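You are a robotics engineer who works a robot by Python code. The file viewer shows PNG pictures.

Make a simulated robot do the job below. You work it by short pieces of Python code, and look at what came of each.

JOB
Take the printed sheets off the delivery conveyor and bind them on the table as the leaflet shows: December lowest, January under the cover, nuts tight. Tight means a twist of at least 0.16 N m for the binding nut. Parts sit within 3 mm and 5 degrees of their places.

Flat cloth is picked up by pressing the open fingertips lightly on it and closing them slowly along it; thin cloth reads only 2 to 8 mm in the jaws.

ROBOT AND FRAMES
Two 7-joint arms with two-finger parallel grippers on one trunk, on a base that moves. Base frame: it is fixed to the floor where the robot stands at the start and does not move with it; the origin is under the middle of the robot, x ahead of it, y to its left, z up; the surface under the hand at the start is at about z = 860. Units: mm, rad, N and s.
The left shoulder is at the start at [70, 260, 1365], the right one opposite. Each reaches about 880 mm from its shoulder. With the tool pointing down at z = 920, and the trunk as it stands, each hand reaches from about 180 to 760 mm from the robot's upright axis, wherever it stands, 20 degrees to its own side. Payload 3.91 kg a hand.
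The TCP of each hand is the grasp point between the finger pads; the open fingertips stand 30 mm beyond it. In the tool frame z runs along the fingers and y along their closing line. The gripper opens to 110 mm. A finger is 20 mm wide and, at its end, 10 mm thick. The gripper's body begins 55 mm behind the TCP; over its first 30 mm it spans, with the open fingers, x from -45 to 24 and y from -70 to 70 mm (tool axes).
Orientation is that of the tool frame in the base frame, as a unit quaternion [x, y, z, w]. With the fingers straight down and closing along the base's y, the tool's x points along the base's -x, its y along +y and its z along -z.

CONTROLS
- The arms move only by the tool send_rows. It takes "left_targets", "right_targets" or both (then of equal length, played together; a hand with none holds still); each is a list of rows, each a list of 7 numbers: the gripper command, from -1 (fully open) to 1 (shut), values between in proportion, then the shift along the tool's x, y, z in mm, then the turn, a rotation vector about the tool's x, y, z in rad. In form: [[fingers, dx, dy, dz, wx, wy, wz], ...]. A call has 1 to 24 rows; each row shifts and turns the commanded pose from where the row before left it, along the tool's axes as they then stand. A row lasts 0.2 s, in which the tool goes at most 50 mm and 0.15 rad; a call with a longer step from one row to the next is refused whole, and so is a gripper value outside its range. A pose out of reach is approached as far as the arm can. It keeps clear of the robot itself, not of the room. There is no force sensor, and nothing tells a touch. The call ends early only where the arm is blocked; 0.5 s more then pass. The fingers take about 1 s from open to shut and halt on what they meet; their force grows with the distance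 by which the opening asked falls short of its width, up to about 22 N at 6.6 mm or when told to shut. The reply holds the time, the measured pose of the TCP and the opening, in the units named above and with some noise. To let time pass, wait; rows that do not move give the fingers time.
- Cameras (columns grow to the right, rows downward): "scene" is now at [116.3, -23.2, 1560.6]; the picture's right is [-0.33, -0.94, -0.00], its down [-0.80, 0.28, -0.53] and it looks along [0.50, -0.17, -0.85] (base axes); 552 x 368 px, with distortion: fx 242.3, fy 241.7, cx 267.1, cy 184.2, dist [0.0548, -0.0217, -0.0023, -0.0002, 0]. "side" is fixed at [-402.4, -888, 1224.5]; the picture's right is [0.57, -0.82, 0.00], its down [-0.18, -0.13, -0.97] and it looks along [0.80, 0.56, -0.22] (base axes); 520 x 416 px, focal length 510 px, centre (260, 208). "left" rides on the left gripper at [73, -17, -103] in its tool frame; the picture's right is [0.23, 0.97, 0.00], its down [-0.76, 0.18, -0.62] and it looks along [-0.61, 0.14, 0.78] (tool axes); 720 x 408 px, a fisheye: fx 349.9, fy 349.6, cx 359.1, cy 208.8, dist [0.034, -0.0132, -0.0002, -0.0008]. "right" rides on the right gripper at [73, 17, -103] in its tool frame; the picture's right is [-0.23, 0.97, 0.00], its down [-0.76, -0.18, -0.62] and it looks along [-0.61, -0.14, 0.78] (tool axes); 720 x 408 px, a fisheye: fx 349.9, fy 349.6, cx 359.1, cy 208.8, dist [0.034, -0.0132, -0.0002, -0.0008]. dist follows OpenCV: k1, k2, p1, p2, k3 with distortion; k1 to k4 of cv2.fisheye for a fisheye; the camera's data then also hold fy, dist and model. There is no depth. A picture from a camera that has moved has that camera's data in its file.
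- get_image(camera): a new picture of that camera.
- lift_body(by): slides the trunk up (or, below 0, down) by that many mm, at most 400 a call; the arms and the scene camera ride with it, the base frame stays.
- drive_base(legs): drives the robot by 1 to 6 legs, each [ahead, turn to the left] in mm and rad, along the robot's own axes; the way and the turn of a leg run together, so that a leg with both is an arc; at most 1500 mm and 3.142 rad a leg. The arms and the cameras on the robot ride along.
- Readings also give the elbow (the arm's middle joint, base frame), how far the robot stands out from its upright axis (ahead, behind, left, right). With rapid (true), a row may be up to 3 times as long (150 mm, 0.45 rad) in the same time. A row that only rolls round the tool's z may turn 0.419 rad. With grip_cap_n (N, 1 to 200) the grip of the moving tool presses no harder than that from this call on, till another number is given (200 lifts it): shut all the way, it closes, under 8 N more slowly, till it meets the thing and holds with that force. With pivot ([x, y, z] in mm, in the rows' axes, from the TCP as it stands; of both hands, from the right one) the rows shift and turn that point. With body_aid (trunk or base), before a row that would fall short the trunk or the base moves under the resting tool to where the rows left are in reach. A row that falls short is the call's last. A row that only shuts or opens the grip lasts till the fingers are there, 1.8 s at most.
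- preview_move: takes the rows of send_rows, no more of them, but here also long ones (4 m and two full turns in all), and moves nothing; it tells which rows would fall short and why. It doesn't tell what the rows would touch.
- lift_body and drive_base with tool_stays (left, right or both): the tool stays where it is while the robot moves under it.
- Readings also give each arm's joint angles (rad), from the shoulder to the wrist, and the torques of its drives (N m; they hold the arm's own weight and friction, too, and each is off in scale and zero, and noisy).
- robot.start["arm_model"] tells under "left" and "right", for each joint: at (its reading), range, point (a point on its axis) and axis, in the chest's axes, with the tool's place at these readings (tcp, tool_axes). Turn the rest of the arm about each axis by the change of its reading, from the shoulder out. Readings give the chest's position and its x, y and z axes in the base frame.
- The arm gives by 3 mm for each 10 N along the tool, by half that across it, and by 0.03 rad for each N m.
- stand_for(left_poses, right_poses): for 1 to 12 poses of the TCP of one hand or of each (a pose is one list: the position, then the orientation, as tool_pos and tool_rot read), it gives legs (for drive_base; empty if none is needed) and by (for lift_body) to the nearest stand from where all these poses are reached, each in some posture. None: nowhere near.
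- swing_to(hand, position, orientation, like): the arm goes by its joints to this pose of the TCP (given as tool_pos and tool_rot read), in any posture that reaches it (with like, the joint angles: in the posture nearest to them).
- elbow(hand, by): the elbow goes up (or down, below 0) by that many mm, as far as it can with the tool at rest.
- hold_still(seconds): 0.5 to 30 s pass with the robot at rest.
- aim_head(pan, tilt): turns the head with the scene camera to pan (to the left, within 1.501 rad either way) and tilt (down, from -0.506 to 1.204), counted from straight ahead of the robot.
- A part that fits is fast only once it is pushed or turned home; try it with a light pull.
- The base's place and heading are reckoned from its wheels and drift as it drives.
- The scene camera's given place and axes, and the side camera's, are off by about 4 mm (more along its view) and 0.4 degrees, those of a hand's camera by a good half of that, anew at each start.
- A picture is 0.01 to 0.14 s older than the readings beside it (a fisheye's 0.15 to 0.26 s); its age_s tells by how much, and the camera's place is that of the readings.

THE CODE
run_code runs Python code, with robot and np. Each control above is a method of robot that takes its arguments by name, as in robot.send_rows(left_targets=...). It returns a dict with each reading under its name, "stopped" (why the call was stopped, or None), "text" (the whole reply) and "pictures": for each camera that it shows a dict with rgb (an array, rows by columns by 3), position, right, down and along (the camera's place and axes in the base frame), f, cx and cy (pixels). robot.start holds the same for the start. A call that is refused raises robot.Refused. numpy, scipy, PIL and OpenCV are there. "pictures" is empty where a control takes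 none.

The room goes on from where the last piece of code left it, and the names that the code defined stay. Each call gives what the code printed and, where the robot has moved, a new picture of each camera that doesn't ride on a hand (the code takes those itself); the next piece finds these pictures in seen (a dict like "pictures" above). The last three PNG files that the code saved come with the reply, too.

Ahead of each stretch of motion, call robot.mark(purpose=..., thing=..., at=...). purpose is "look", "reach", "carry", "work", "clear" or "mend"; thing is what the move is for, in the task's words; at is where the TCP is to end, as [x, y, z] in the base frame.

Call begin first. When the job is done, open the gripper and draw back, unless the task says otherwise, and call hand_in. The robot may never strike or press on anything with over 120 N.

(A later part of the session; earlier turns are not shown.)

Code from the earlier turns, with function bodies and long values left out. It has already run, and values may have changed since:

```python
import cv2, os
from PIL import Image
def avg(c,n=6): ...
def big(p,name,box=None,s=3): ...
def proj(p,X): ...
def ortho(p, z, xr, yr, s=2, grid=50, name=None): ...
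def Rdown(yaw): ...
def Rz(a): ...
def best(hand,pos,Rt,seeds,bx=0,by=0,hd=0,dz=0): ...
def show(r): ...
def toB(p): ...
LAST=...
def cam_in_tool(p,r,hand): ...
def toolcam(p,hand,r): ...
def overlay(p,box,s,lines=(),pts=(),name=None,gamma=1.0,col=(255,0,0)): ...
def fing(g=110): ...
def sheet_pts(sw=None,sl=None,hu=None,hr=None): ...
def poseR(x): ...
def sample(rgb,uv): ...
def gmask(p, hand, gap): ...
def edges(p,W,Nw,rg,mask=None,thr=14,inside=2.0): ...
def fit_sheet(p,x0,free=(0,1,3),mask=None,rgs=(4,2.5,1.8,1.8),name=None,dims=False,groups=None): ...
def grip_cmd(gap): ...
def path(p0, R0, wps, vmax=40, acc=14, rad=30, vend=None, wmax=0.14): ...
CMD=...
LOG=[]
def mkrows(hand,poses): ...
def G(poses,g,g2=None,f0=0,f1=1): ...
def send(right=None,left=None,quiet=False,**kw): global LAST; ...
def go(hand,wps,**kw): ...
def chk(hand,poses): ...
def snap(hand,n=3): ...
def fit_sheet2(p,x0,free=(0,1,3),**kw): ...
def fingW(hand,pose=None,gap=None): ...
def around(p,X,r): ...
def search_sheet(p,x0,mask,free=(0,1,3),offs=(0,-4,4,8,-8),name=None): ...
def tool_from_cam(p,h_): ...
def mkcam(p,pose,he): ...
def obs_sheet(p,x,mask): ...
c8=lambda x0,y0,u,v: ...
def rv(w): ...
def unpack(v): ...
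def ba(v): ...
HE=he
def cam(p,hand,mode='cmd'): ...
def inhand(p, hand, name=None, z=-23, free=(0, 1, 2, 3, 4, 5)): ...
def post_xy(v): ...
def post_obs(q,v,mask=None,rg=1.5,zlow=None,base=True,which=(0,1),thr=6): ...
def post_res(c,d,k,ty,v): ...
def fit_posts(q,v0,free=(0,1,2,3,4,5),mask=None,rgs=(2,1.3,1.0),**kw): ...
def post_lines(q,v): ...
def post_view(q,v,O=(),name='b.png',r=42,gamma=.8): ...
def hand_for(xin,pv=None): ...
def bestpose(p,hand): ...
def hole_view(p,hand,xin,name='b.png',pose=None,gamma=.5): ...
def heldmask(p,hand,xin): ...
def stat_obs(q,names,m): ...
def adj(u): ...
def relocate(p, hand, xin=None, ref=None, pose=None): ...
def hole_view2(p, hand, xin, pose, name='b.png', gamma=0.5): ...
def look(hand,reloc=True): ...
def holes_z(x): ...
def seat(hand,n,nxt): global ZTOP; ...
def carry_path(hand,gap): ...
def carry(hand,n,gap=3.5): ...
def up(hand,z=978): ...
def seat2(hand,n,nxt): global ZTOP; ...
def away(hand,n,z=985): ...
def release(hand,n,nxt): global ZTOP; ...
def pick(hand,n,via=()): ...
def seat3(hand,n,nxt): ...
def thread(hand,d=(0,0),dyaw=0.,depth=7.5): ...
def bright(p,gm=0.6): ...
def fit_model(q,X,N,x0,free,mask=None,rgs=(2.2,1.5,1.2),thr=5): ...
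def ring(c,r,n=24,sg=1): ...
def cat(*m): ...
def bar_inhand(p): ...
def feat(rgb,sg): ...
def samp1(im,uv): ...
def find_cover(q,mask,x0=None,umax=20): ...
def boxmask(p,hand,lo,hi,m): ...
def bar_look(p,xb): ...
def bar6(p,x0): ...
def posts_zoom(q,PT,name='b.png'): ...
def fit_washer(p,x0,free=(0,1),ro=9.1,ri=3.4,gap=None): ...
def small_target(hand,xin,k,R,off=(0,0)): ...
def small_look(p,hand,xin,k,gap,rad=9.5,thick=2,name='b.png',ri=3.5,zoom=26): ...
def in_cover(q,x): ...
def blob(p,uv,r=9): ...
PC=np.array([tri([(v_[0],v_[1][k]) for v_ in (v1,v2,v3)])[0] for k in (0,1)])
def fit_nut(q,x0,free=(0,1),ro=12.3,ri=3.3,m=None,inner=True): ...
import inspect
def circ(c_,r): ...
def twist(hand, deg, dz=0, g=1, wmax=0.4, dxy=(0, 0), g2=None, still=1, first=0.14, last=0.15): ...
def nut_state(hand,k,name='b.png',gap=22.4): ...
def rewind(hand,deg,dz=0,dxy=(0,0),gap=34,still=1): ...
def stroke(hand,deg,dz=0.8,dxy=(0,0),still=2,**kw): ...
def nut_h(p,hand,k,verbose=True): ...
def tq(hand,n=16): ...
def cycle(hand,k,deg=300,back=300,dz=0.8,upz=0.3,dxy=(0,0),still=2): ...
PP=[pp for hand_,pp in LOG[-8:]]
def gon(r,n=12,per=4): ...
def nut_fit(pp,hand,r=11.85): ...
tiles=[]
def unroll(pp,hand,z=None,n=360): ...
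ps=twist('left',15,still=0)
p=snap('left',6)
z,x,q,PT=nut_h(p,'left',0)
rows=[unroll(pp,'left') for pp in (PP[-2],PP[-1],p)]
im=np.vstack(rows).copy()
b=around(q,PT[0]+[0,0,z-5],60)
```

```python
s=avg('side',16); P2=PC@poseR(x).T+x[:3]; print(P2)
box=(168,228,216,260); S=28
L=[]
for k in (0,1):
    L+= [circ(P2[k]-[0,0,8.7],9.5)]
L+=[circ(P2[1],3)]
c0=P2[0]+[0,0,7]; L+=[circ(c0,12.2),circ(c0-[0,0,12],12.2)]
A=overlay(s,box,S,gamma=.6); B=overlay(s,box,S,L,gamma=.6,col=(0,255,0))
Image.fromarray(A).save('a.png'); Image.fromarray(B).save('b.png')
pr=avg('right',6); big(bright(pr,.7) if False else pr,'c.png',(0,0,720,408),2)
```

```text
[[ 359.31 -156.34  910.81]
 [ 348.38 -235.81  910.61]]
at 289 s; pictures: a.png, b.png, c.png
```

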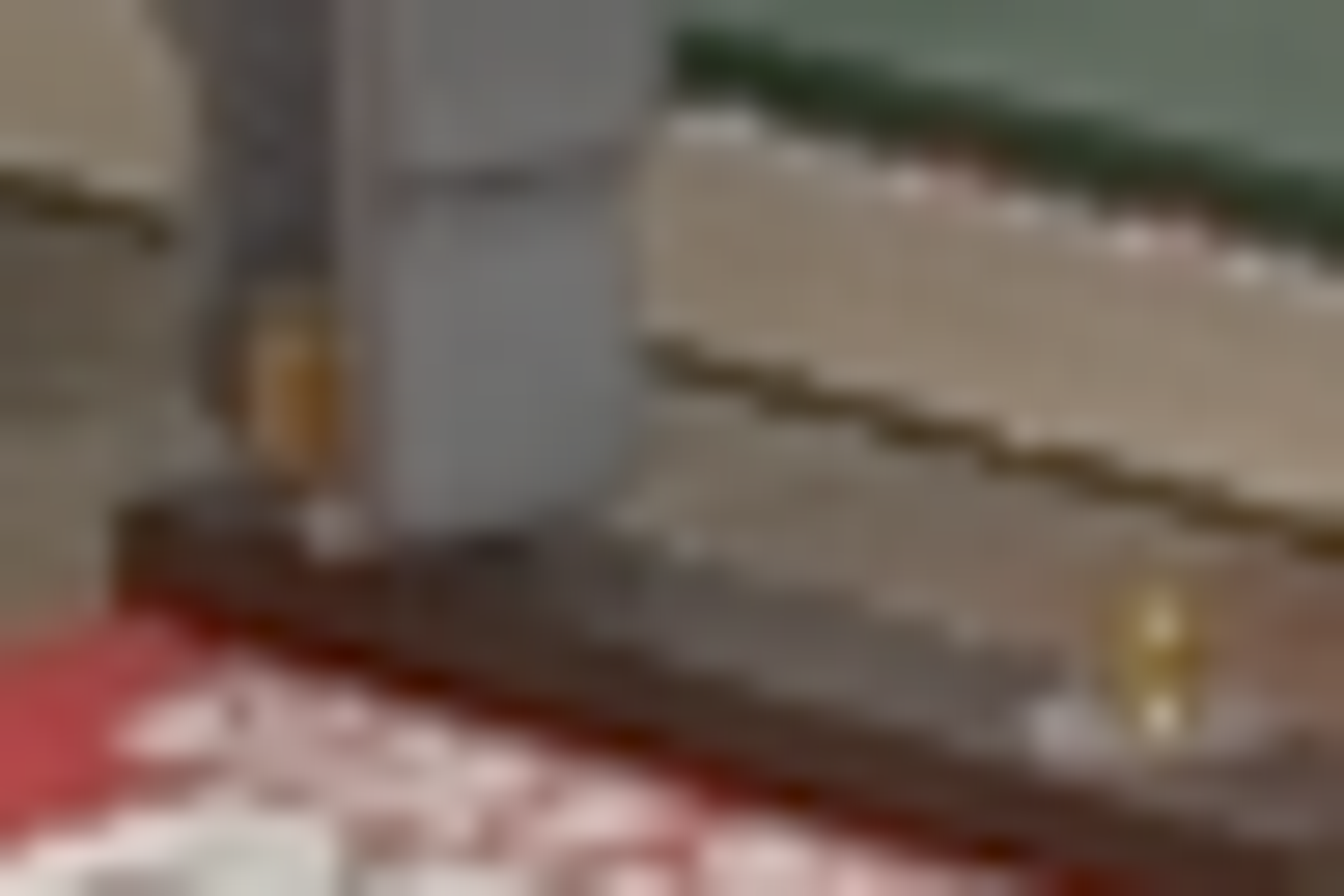

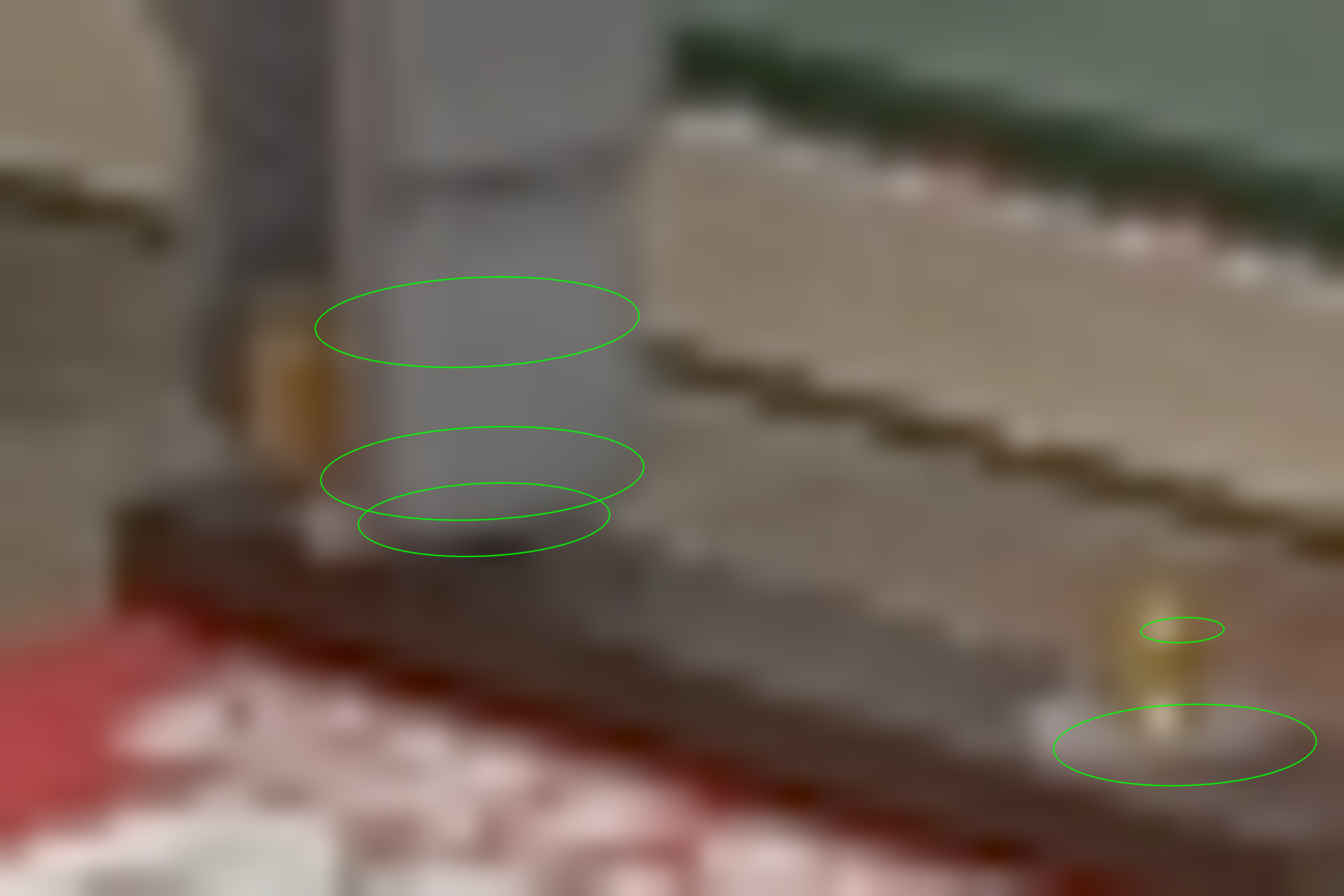

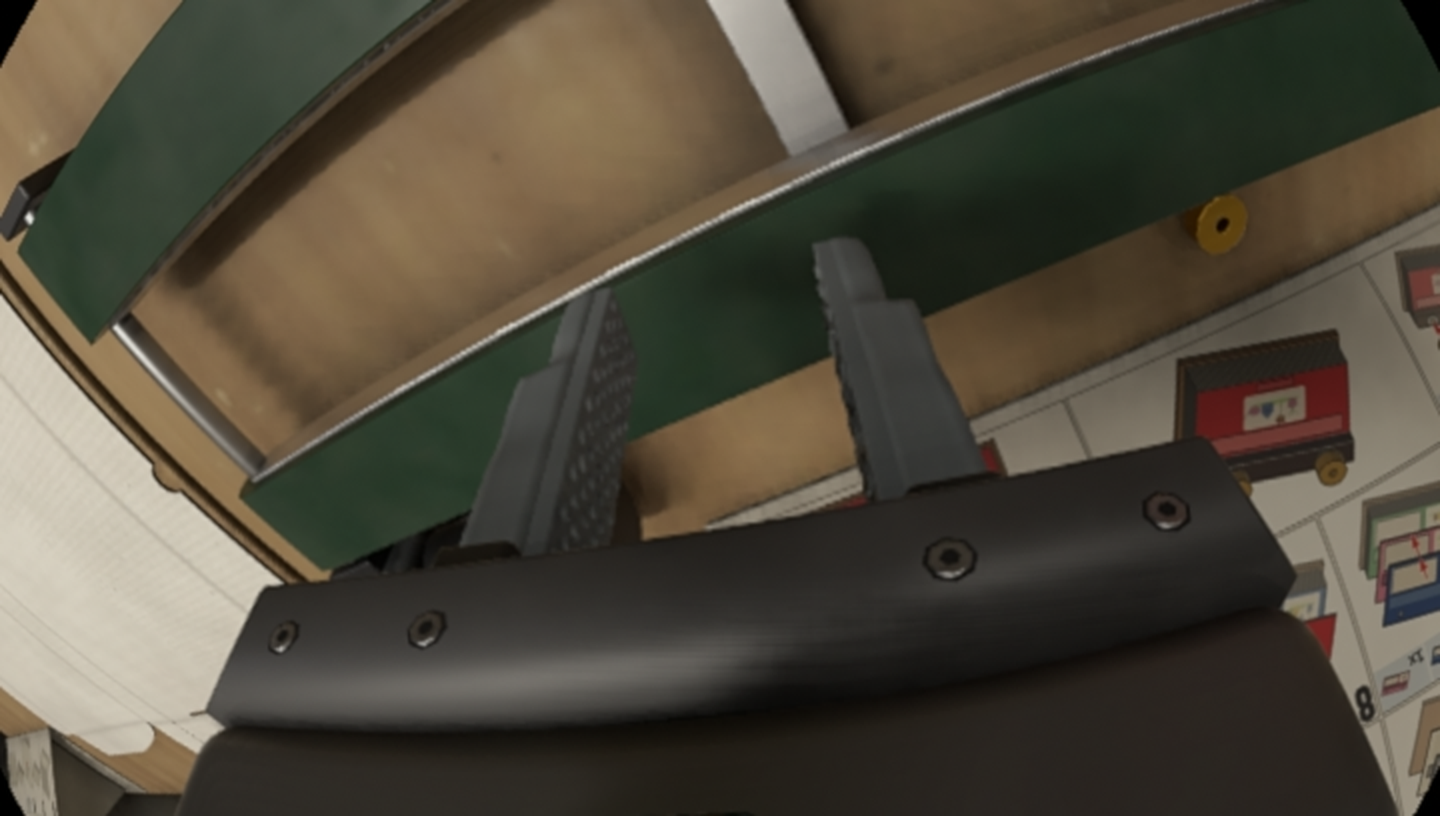

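```python
for i in range(len(LOG)-30,len(LOG)):
    hand_,pp=LOG[i]; print(i,hand_,np.round(pp['cmd'][0],1),round(np.degrees(np.arctan2(pp['cmd'][1][1,0],pp['cmd'][1][0,0]))),pp['gap'])
big(pr,'a.png',(560,70,720,270),6)
```

```text
95 right [ 354.1 -193.8  924.5] -95 34.4
96 right [ 354.4 -193.8  924.5] -95 19.3
97 right [ 354.4 -193.8  924.5] -95 34.2
98 right [ 290.3 -527.2  899.5] -5 29.3
99 right [ 290.3 -527.2  899.5] -5 17.4
100 right [ 360.2 -156.1  941.5] -5 17.3
101 right [ 360.1 -155.4  934.5] -5 17.3
102 right [ 360.1 -155.4  930.3] -5 29.3
103 right [ 286.  -566.   899.5] -5 29.3
104 right [ 286.  -566.   899.5] -5 17.5
105 right [ 350.9 -234.9  941. ] -5 17.5
106 right [ 350.3 -235.3  934. ] -5 17.5
107 right [ 350.3 -234.9  930. ] -5 29.2
108 left [696.3  61.6 985. ] -6 50.0
109 left [695.3  61.2 893. ] -9 38.3
110 left [695.3  61.2 893. ] -9 38.3
111 left [697.3  60.9 893. ] -9 22.4
112 left [ 358.8 -155.4  972. ] 110 22.4
113 left [ 359.9 -156.8  948.5] 110 22.4
114 left [ 359.7 -156.8  940.5] 110 22.4
115 left [ 359.7 -156.8  939. ] -40 22.4
116 left [ 359.7 -156.8  938.3] 170 22.3
117 left [ 359.2 -156.3  939.3] 110 34.2
118 left [ 359.4 -156.6  938.5] 170 23.6
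119 left [ 359.4 -156.6  938. ] 170 23.8
120 left [ 359.4 -156.6  937.5] 170 22.3
121 left [ 359.4 -156.6  937. ] 170 23.9
122 left [ 359.4 -156.6  936.6] 170 24.0
123 left [ 359.4 -156.6  936.2] 170 24.0
124 left [ 359.4 -156.6  936.2] 155 22.5
at 289 s; pictures: a.png
```

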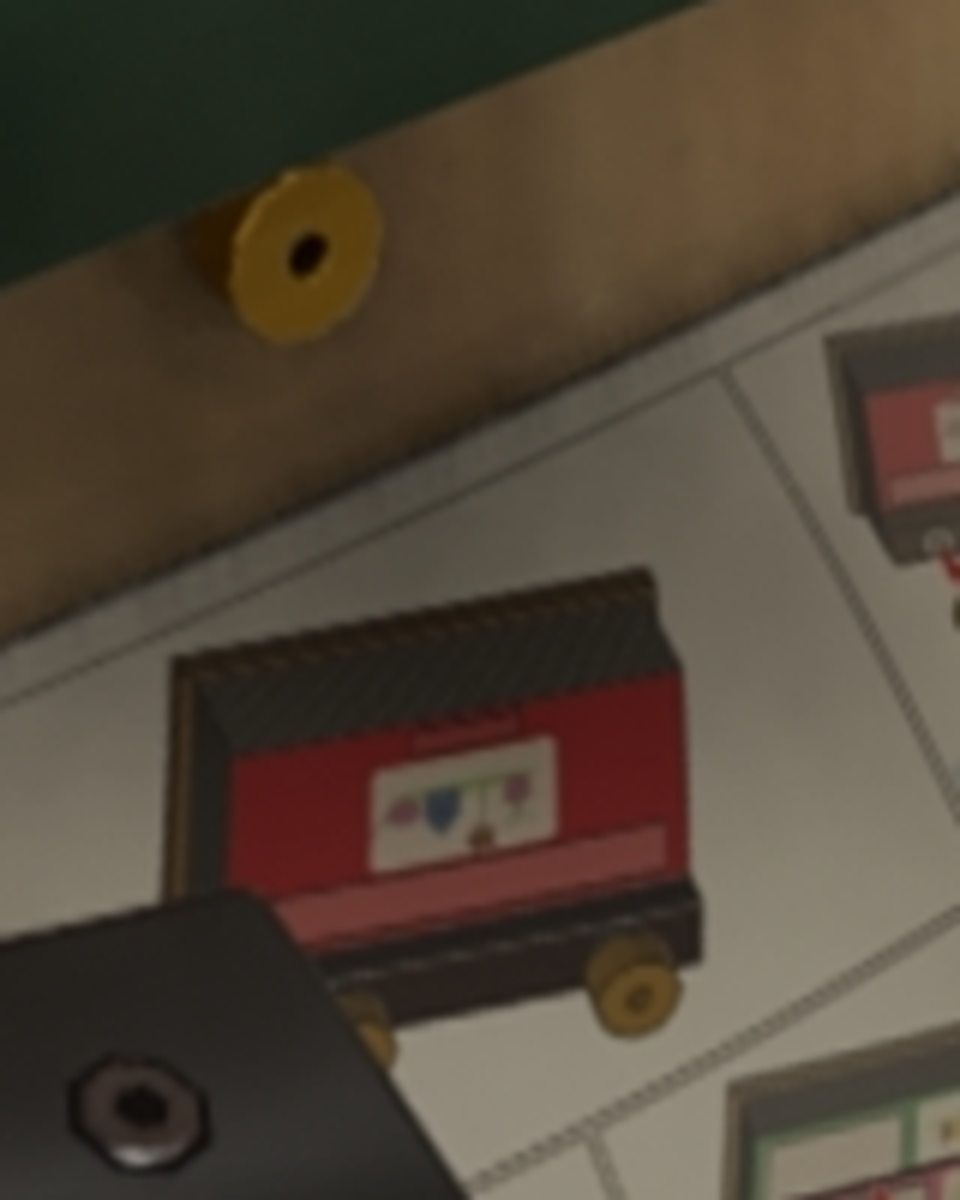

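```python
pa,pb=LOG[108][1],LOG[110][1]
qa=mkcam(pa,bestpose(pa,'left'),HE['left']); qb=mkcam(pb,bestpose(pb,'left'),HE['left'])
A=ortho(qa,860,(640,860),(-90,210),2.5,0); B=ortho(qb,860,(640,860),(-90,210),2.5,0)
Image.fromarray(np.hstack([A,B])).save('a.png')
for z in (871,873,875,877):
    fa=fit_nut(qa,np.array([696.5,61,z,0,0,0.]),free=(0,1),ro=12.1,ri=3.3); fb=fit_nut(qb,np.array([696.5,61,z,0,0,0.]),free=(0,1),ro=12.1,ri=3.3)
    print(z,fa[0][:2],fb[0][:2],fa[1:],fb[1:])
c0=np.r_[fit_nut(qb,np.array([696.5,61,873,0,0,0.]),free=(0,1),ro=12.1,ri=3.3)[0][:3]]
b=around(qb,c0-[0,0,5],45)
Image.fromarray(np.hstack([overlay(qb,b,8,gamma=.5),overlay(qb,b,8,[circ(c0,12.2),circ(c0-[0,0,12],12.2),circ(c0-[0,0,15.5],12.2)],gamma=.5,col=(0,255,0))])).save('b.png')
```

```text
871 [693.62  61.09] [694.49  61.52] (72, 0.14) (72, 0.21)
873 [694.25  61.18] [695.53  61.56] (72, 0.12) (72, 0.19)
875 [694.91  61.26] [696.6   61.65] (72, 0.18) (72, 0.2)
877 [695.57  61.34] [697.67  61.76] (72, 0.21) (72, 0.21)
at 289 s; pictures: a.png, b.png
```

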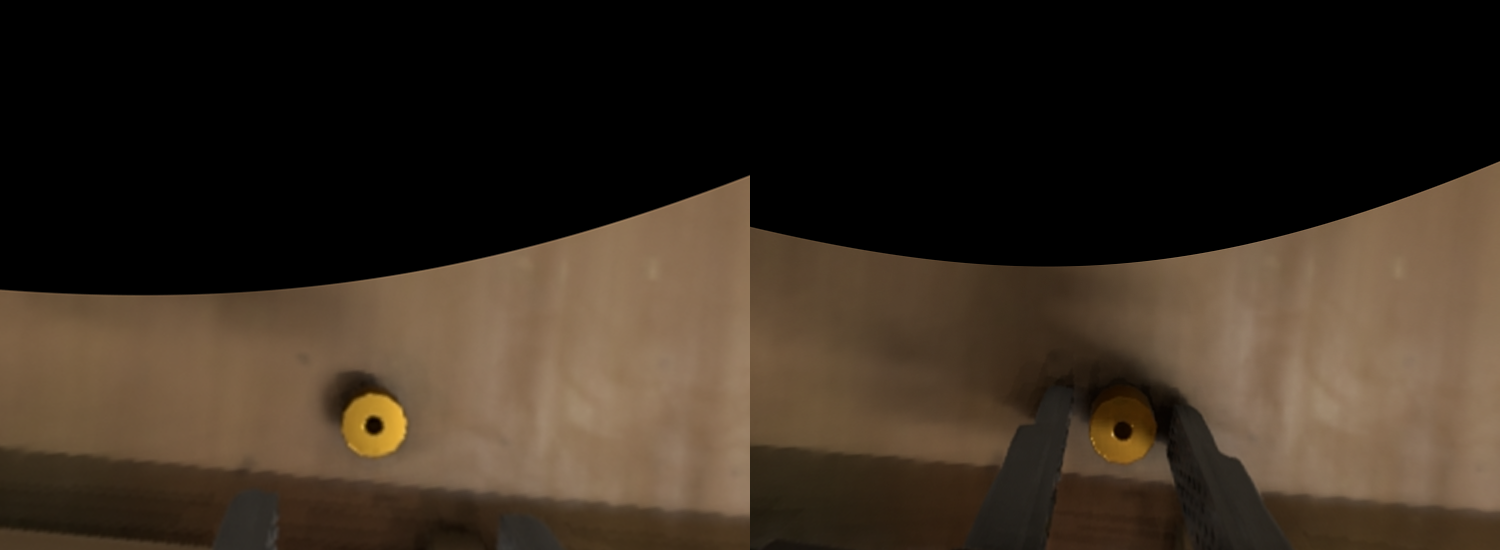

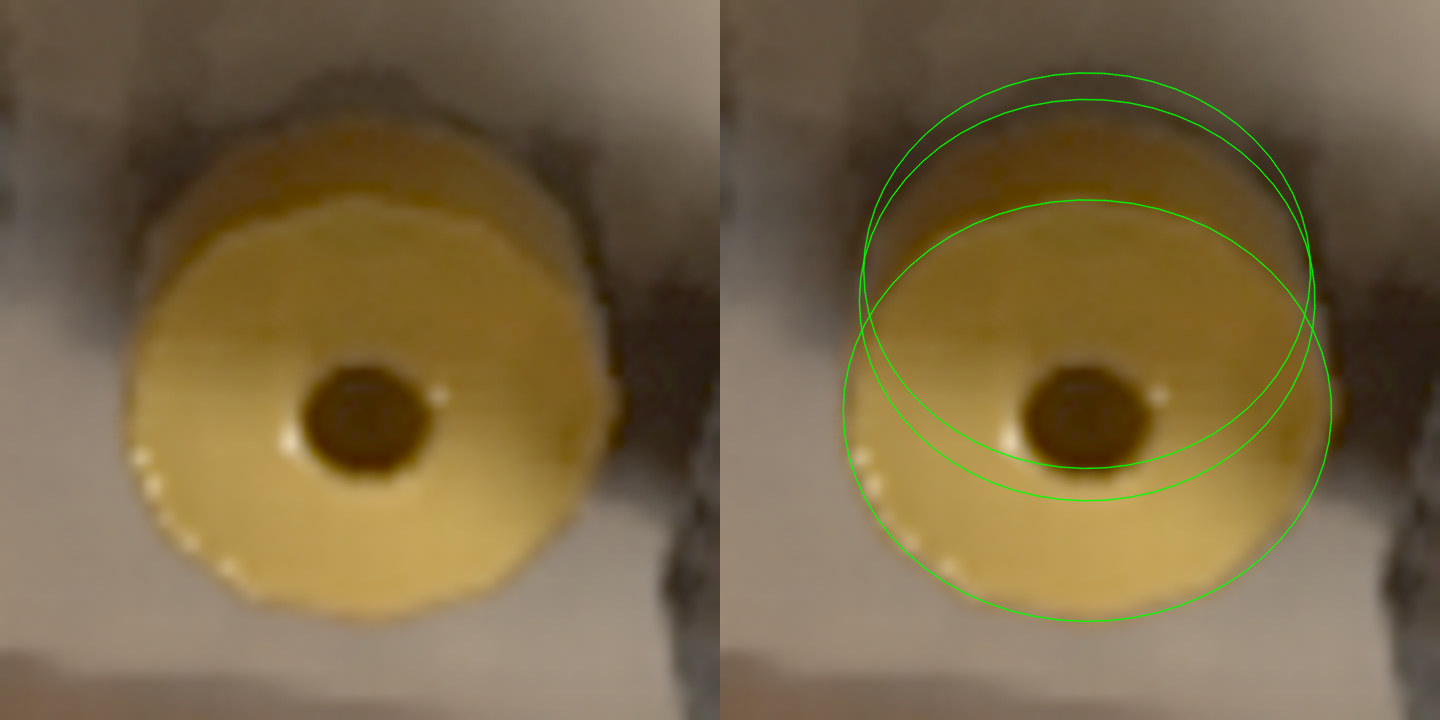

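```python
def covercam(pp,hand,ref=np.array([320.8,-192.6,890.5,np.radians(-5.4),0,0])):
    c=bestpose(pp,hand); q=mkcam(pp,c,HE[hand])
    m=boxmask(pp,hand,np.array([-13,-13,-35]),np.array([13,13,-15]),gmask(pp,hand,pp['gap']))
    x=find_cover(q,m,umax=15); Q=poseR(ref)@poseR(x).T
    c2=(ref[:3]+Q@(c[0]-x[:3]),Q@c[1]); return mkcam(pp,c2,HE[hand]),m,c2
CQ={i:covercam(LOG[i][1],'left') for i in (112,114,115,117,123)}
ims=[ortho(CQ[i][0],860,(230,470),(-300,0),2,0) for i in (112,114,115,123)]
Image.fromarray(np.vstack([np.hstack(ims[:2]),np.hstack(ims[2:])])).save('a.png')
```

```text
cover [ 321.4  -192.97  891.35] -5.21 n 5731 rms 0.039
cover [ 320.59 -193.3   890.68] -5.49 n 5468 rms 0.04
cover [ 317.96 -191.19  890.23] -8.22 n 3516 rms 0.042
cover [ 320.76 -193.37  889.83] -5.67 n 3803 rms 0.038
cover [ 321.26 -192.23  891.33] -5.17 n 4678 rms 0.032
at 289 s; pictures: a.png
```

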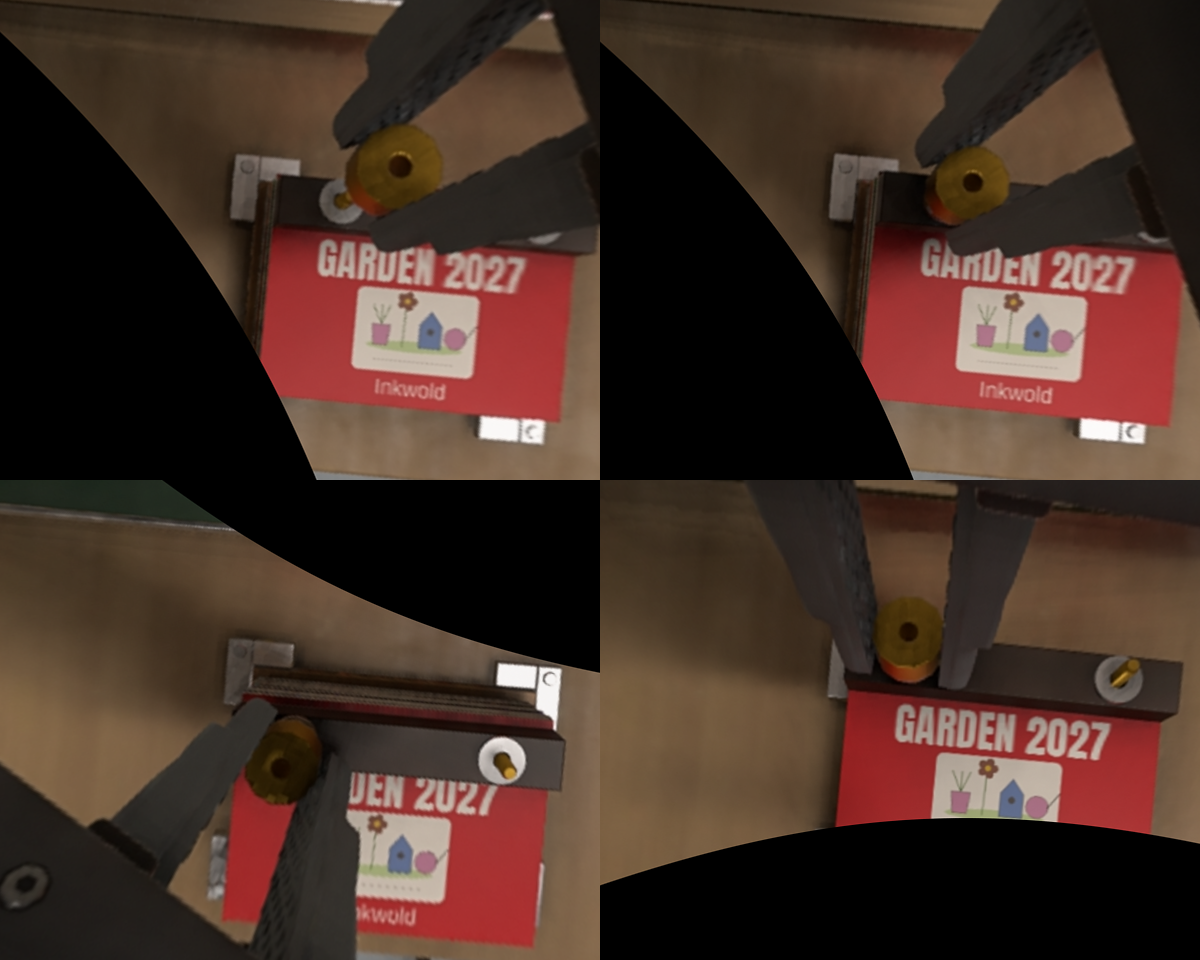

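```python
ref=np.array([320.8,-192.6,890.5,np.radians(-5.4),0,0]); PTr=PC@poseR(ref).T+ref[:3]
X,N=ring((0,0,0),9.5,40)
for z in (900.5,901.5,902.5,903.5,904.5):
    print(z,[ (np.round(f[0][:2],2),f[2]) for f in [fit_model(CQ[i][0],X,N,np.r_[PTr[1][:2],z,0,0,0],(0,1),None,rgs=(2.2,1.4,1.0),thr=8) for i in (115,123)]])
tiles=[]
for i in (115,123):
    q=CQ[i][0]; b=around(q,PTr[1]-[0,0,5],26)
    tiles.append(np.vstack([overlay(q,b,11,gamma=.7),overlay(q,b,11,[circ(PTr[1],2.1),circ(PTr[1]-[0,0,8.7],9.5),circ(PTr[1]-[0,0,8.7],3)],gamma=.7,col=(0,255,0))]))
q=CQ[112][0]; b=around(q,PTr[0]-[0,0,5],26)
tiles.append(np.vstack([overlay(q,b,11,gamma=.7),overlay(q,b,11,[circ(PTr[0],2.1),circ(PTr[0]-[0,0,8.7],9.5),circ(PTr[0]-[0,0,8.7],3)],gamma=.7,col=(0,255,0))]))
Image.fromarray(np.hstack(tiles)).save('a.png'); print(PTr)
```

```text
900.5 [(array([ 350.89, -236.59]), 0.28), (array([ 351.89, -236.66]), 0.28)]
901.5 [(array([ 351.27, -236.37]), 0.37), (array([ 351.53, -236.06]), 0.23)]
902.5 [(array([ 351.54, -235.43]), 0.4), (array([ 351.09, -235.47]), 0.29)]
903.5 [(array([ 352.37, -235.83]), 0.35), (array([ 350.54, -235.13]), 0.29)]
904.5 [(array([ 352.47, -234.53]), 0.26), (array([ 350.25, -234.16]), 0.26)]
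[[ 359.14 -155.58  911.32]
 [ 351.3  -235.41  911.12]]
at 289 s; pictures: a.png
```

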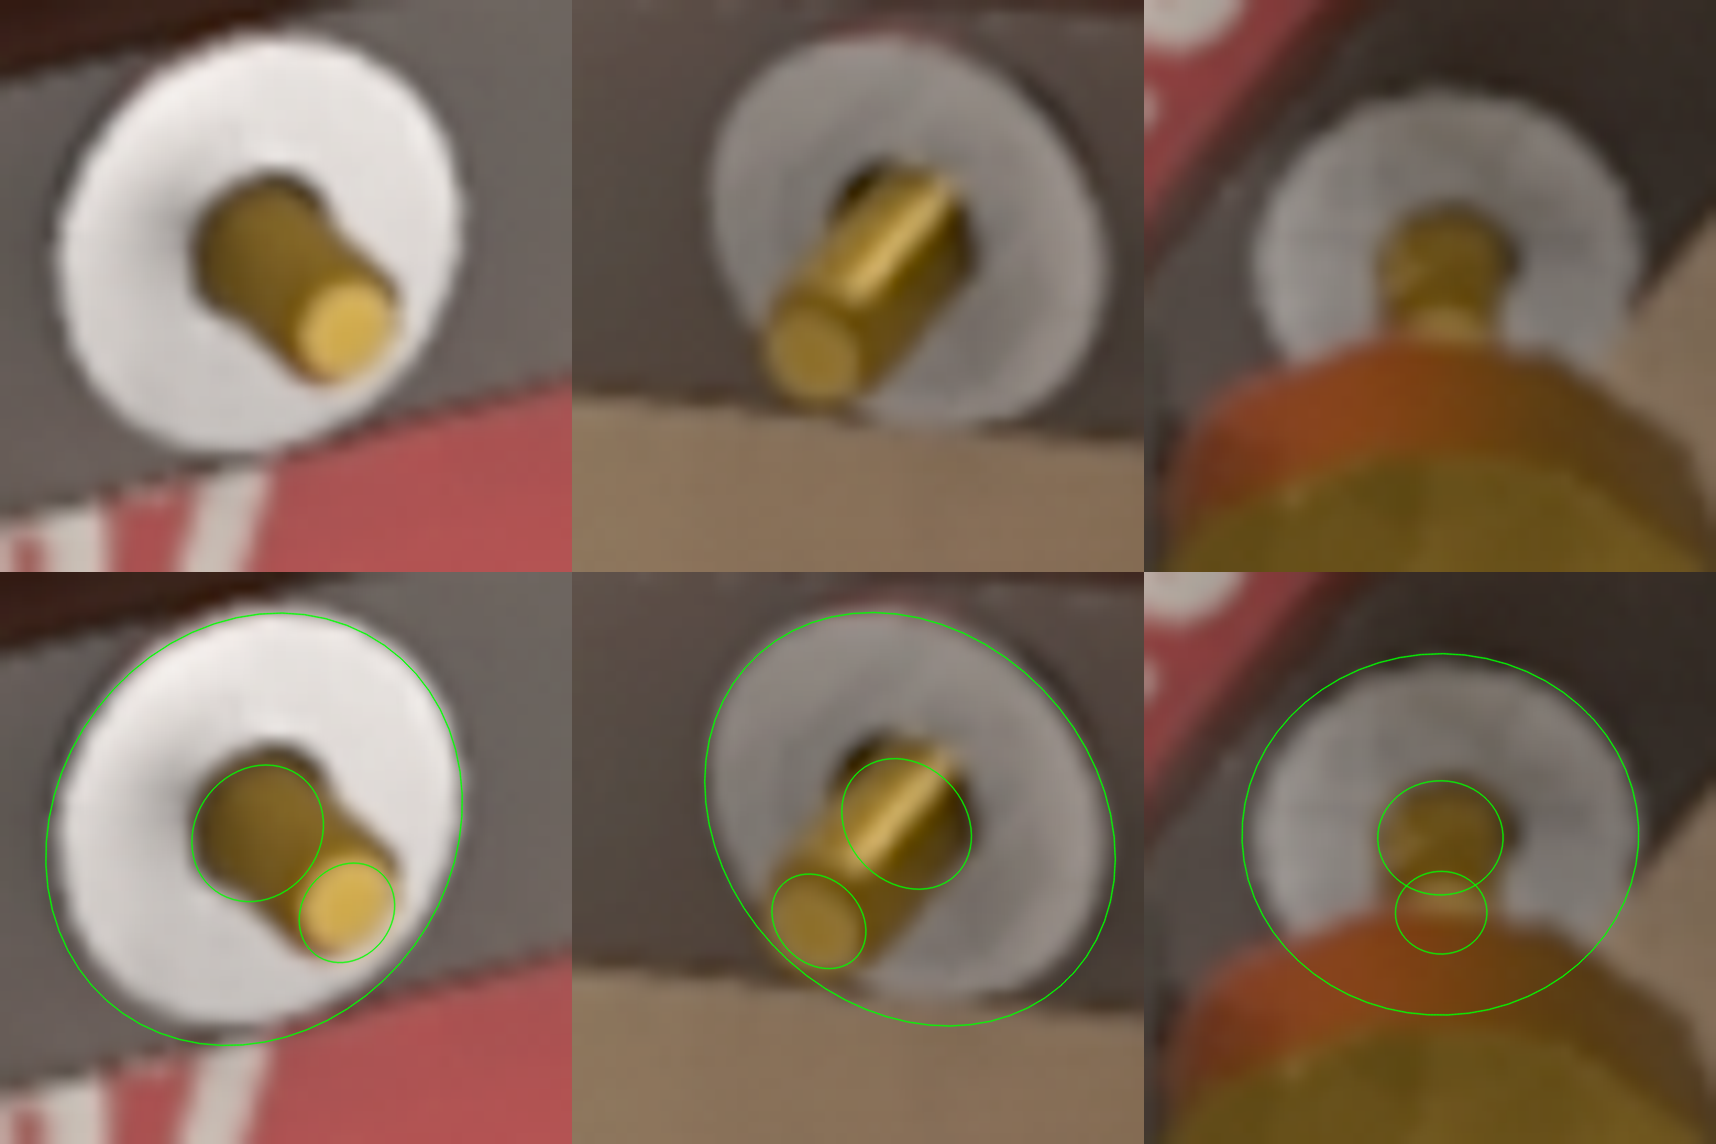

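```python
def wall(q,xl,yr,zr,s=14):
    ys=np.arange(yr[0],yr[1],1/s); zs=np.arange(zr[1],zr[0],-1/s); Y,Z=np.meshgrid(ys,zs)
    W=np.stack([np.full_like(Y,xl),Y,Z],-1)@poseR(ref).T+ref[:3]
    uv=proj(q,W).astype(np.float32); im=cv2.remap(q['rgb'].astype(np.float32),uv[...,0],uv[...,1],cv2.INTER_CUBIC)
    im=(np.clip(im/200,0,1)**.6*255).astype(np.uint8).copy()
    for z in range(int(zr[0]),int(zr[1])+1,2):
        r=int((zr[1]-z)*s); cv2.line(im,(0,r),(14,r),(0,255,0),1); cv2.putText(im,str(z),(16,r+4),0,0.4,(0,255,0),1)
    return im
q=CQ[115][0]
Image.fromarray(wall(q,45,(-66,40),(-44,16))).save('a.png')
big(LOG[115][1],'b.png',(280,0,600,140),5)
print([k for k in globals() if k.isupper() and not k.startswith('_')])
```

```text
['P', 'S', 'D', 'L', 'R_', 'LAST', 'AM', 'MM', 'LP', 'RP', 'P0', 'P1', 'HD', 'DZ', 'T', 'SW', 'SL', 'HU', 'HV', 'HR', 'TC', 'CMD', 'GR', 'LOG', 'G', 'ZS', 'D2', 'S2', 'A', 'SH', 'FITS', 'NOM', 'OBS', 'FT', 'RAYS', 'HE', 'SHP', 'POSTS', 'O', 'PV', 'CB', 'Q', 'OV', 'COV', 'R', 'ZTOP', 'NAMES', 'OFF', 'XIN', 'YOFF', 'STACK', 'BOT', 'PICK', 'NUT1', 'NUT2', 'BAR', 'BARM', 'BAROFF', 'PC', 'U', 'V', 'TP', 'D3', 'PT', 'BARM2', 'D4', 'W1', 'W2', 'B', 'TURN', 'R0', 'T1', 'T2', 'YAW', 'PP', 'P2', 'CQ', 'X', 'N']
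at 289 s; pictures: a.png, b.png
```

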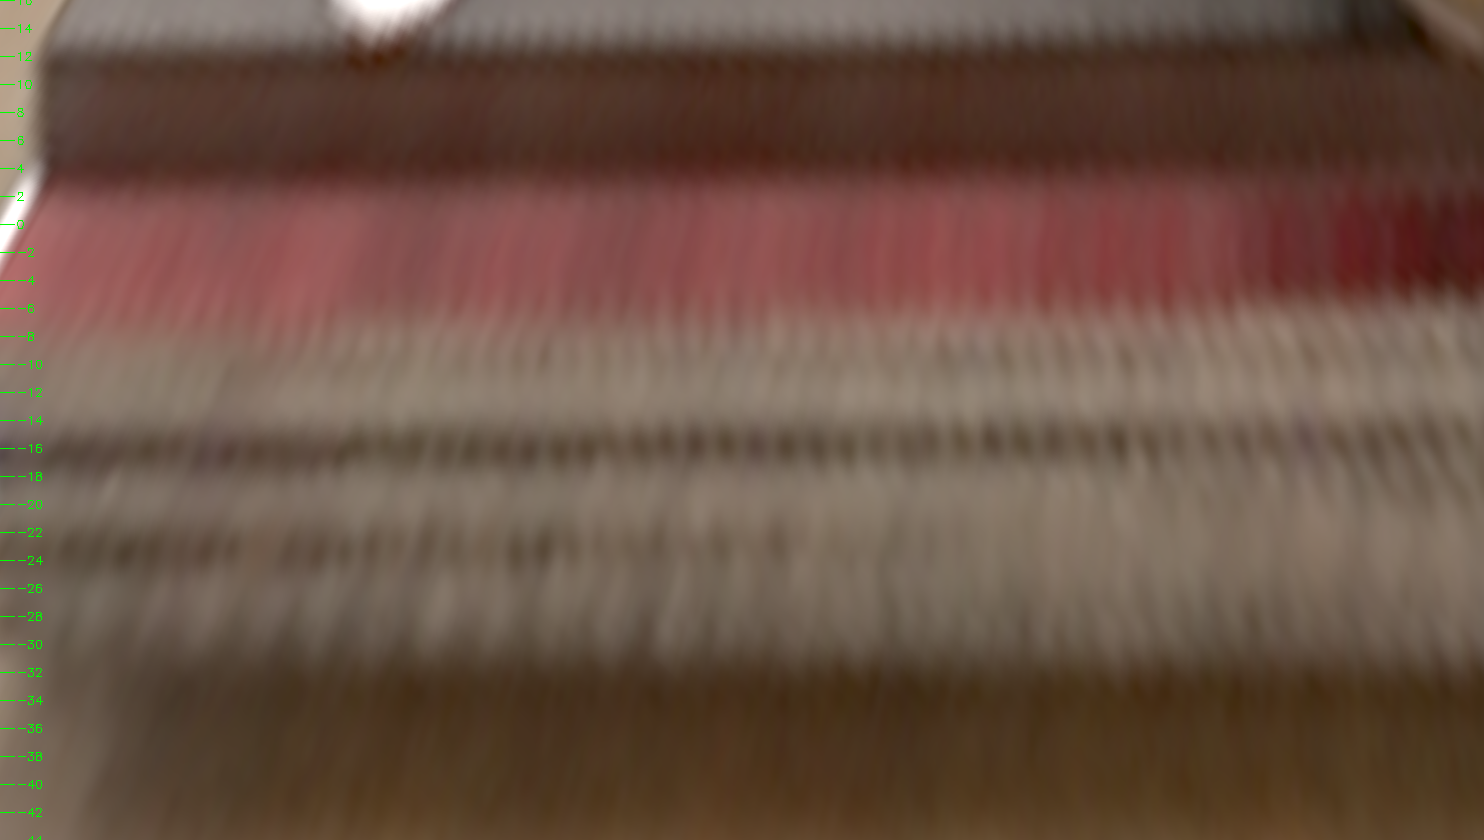

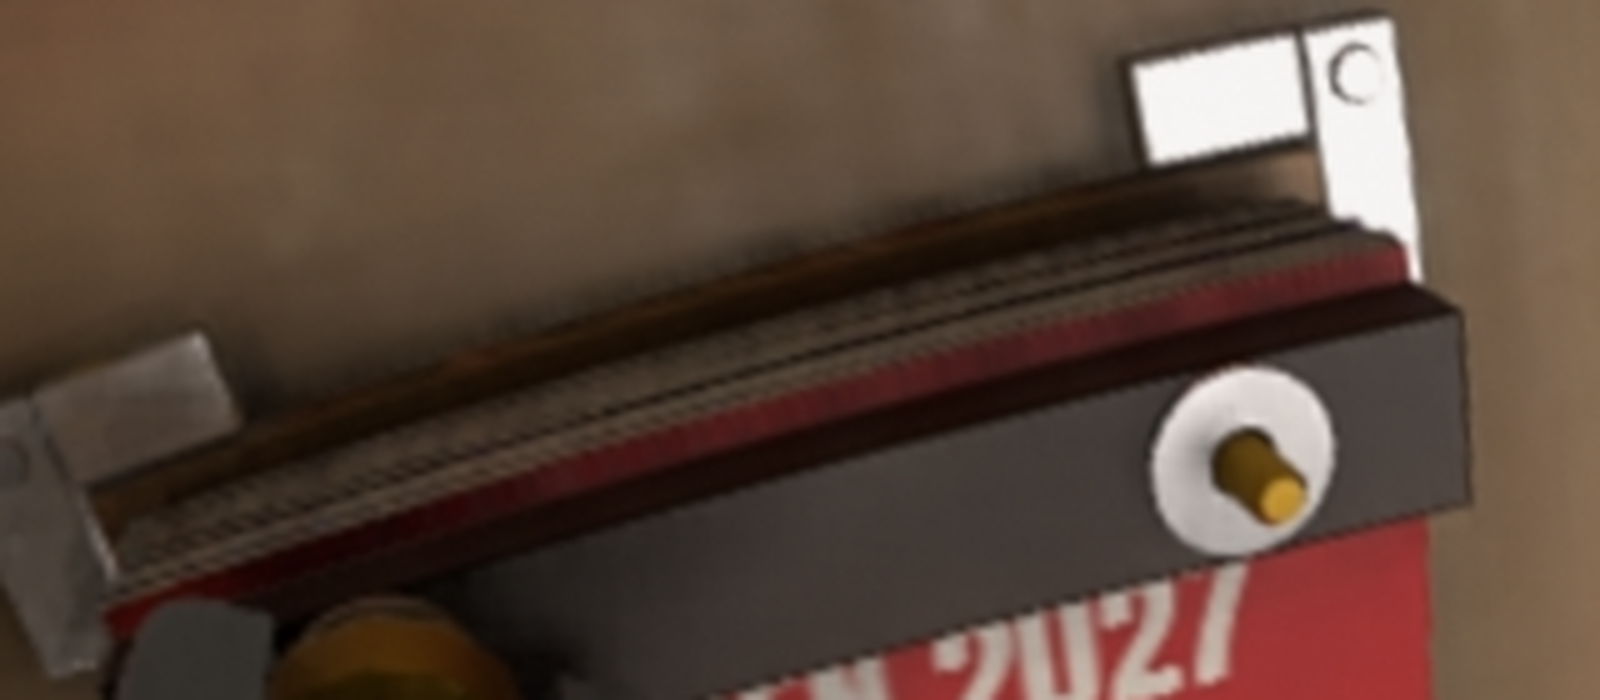

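```python
for k in ['ZS','ZTOP','NAMES','STACK','BOT','NOM','SHP','POSTS','PV','BAR','W1','W2','NUT1','NUT2']:
    print(k,str(globals()[k])[:900])
print(LAST['text'])
```

```text
ZS 917.0
ZTOP 891.4436081745799
NAMES {'nov': 'November', 'oct': 'October', 'sep': 'September', 'aug': 'August', 'jul': 'July', 'jun': 'June', 'may': 'May', 'apr': 'April', 'mar': 'March', 'feb': 'February', 'jan': 'January', 'cov': 'cover'}
STACK [('nov', 'left', array([ 320.39, -191.11,  870.49,   -0.1 ,   -0.  ,   -0.  ])), ('oct', 'right', array([ 319.24, -192.21,  872.33,   -0.1 ,   -0.01,    0.  ])), ('sep', 'left', array([ 319.98, -191.55,  873.81,   -0.09,    0.  ,    0.  ])), ('aug', 'left', array([ 321.25, -191.56,  876.11,   -0.09,    0.  ,   -0.  ])), ('jul', 'left', array([ 321.33, -191.48,  877.97,   -0.1 ,    0.  ,    0.  ])), ('jun', 'right', array([ 321.  , -192.11,  879.46,   -0.1 ,    0.01,    0.  ])), ('may', 'right', array([ 320.57, -193.03,  881.9 ,   -0.09,    0.02,    0.  ])), ('apr', 'left', array([ 320.47, -191.87,  883.05,   -0.1 ,    0.  ,   -0.  ])), ('mar', 'left', array([ 319.79, -191.02,  884.94,   -0.08,   -0.  ,   -0.  ])), ('feb', 'right', array([ 321.97, -192.9 ,  887.61,   -0.09,    0.01,    0.  ])), ('jan', 'right', array([ 322.36, -192.31,  890.11,   -0.09,    0.02,    0.  ])), ('cov', 'right
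BOT {'left': array([-0.7,  0.1]), 'right': array([ 0. , -0.4])}
NOM {'right': (array([  73. ,   16.7, -102.8]), array([[-0.23,  0.97,  0.  ],
       [-0.76, -0.18, -0.62],
       [-0.61, -0.14,  0.78]])), 'left': (array([  73. ,  -16.7, -102.8]), array([[ 0.23,  0.97, -0.  ],
       [-0.76,  0.18, -0.62],
       [-0.61,  0.14,  0.78]]))}
SHP {'sep': array([499.5 , 225.72,  -7.18]), 'aug': array([487.32,  78.42,  -5.17]), 'nov': array([473.92, -63.25,  -6.29]), 'cov': array([ 460.5 , -204.8 ,   -4.98]), 'may': array([ 448.27, -348.26,   -4.84]), 'dec': array([ 435.26, -490.07,   -5.6 ]), 'oct': array([ 422.  , -634.3 ,   -5.03]), 'mar': array([639.36, 209.83,  -4.85]), 'jul': array([625.55,  65.69,  -3.45]), 'apr': array([613.03, -74.82,  -7.09]), 'jan': array([ 600.75, -218.2 ,   -6.43]), 'jun': array([ 587.98, -360.09,   -4.81]), 'feb': array([ 574.  , -503.79,   -7.06])}
POSTS [[ 360.3 -154. ]
 [ 353.  -233.6]]
PV [ 355.36 -195.24   -0.1   911.41  865.      2.7 ]
BAR [ 301.  -416.5]
W1 [ 290.3 -527.2]
W2 [ 286. -566.]
NUT1 [696.1  61.3]
NUT2 [ 657.  -339.6]
t: 288.6
left_tool_pos: [358.9, -156.4, 934.9]
left_tool_rot: [0.216, 0.976, 0.001, -0.003]
left_finger_gap: 22.5
left_joint angles: [1.791, -0.248, -2.176, 1.806, -0.883, 0.072, -2.829]
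left_joint torques: [20.65, 2.9, 6.39, 0.38, 0.03, 0.1, -0.24]
left_elbow: [448.9, 4.5, 1349.8]
right_tool_pos: [548.3, -496.9, 984.5]
right_tool_rot: [0.172, 0.985, 0.002, 0.001]
right_finger_gap: 41.6
right_joint angles: [1.597, 0.3, -1.909, 0.709, -1.367, 0.267, 2.037]
right_joint torques: [30.18, 0.08, 3.35, -0.75, -0.05, 0.08, -0.01]
right_elbow: [313.1, -460.9, 1285.7]
left joints allow a turn about the tool's z of: [0.175, -5.934]
trunk travel left (down, up): [-801.0, 139.0]
robot x, y, heading: [1.6, -0.4, -0.308]
stands out: [724.0, 284.0, 329.0, 421.0]
chest position: [1.1, -0.6, 1287.1]
chest axes: [[0.9522, -0.3053, -0.0001], [0.3053, 0.9522, 0.0003], [0.0, -0.0003, 1.0]]
head pan, tilt: [-0.333, 1.007]
at 289 s; pictures: none, as the robot has not moved
```

```python
P0,R0=CMD['left']; E=np.array([345,70,985.])
ps=go('left',[(np.r_[P0[:2],985],R0,30),(E,Rdown(-175))],vmax=42,acc=14,vend=12)
chk('left',ps)
robot.mark(purpose='clear',thing='binding nut',at=list(E))
g=grip_cmd(40)
send(left=[(P0,R0,g)]+G(ps+[ps[-1]],g))
p=snap('left',8); q=mkcam(p,bestpose(p,'left'),HE['left'])
big(p,'a.png',(0,0,720,408),2)
b=around(q,PTr[0],50); overlay(q,b,14,name='b.png',gamma=.6)
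s=avg('side',16); overlay(s,(168,228,216,260),28,name='c.png',gamma=.6);
```

```text
left preview: left hand would fall short: row 10 (row 10: joint 3, 4 at its end (1 is at the shoulder); short by 7.0 mm and 0.017 rad; the last pose is in reach with the trunk moved by 50.0 mm; with body_aid the robot looks for a place from which the rows are in reach)
left t=292.7 pos [345.5  64.1 986.1] err [ 0.5 -5.9  1.1] rot(mrad) [ -2.09   1.91 -13.23] gap 40.4 q [ 2.06  0.01 -2.56  2.51 -0.54 -0.32 -2.28] chest z 1292.3
at 293 s; pictures: scene, side, a.png, b.png, c.png
```

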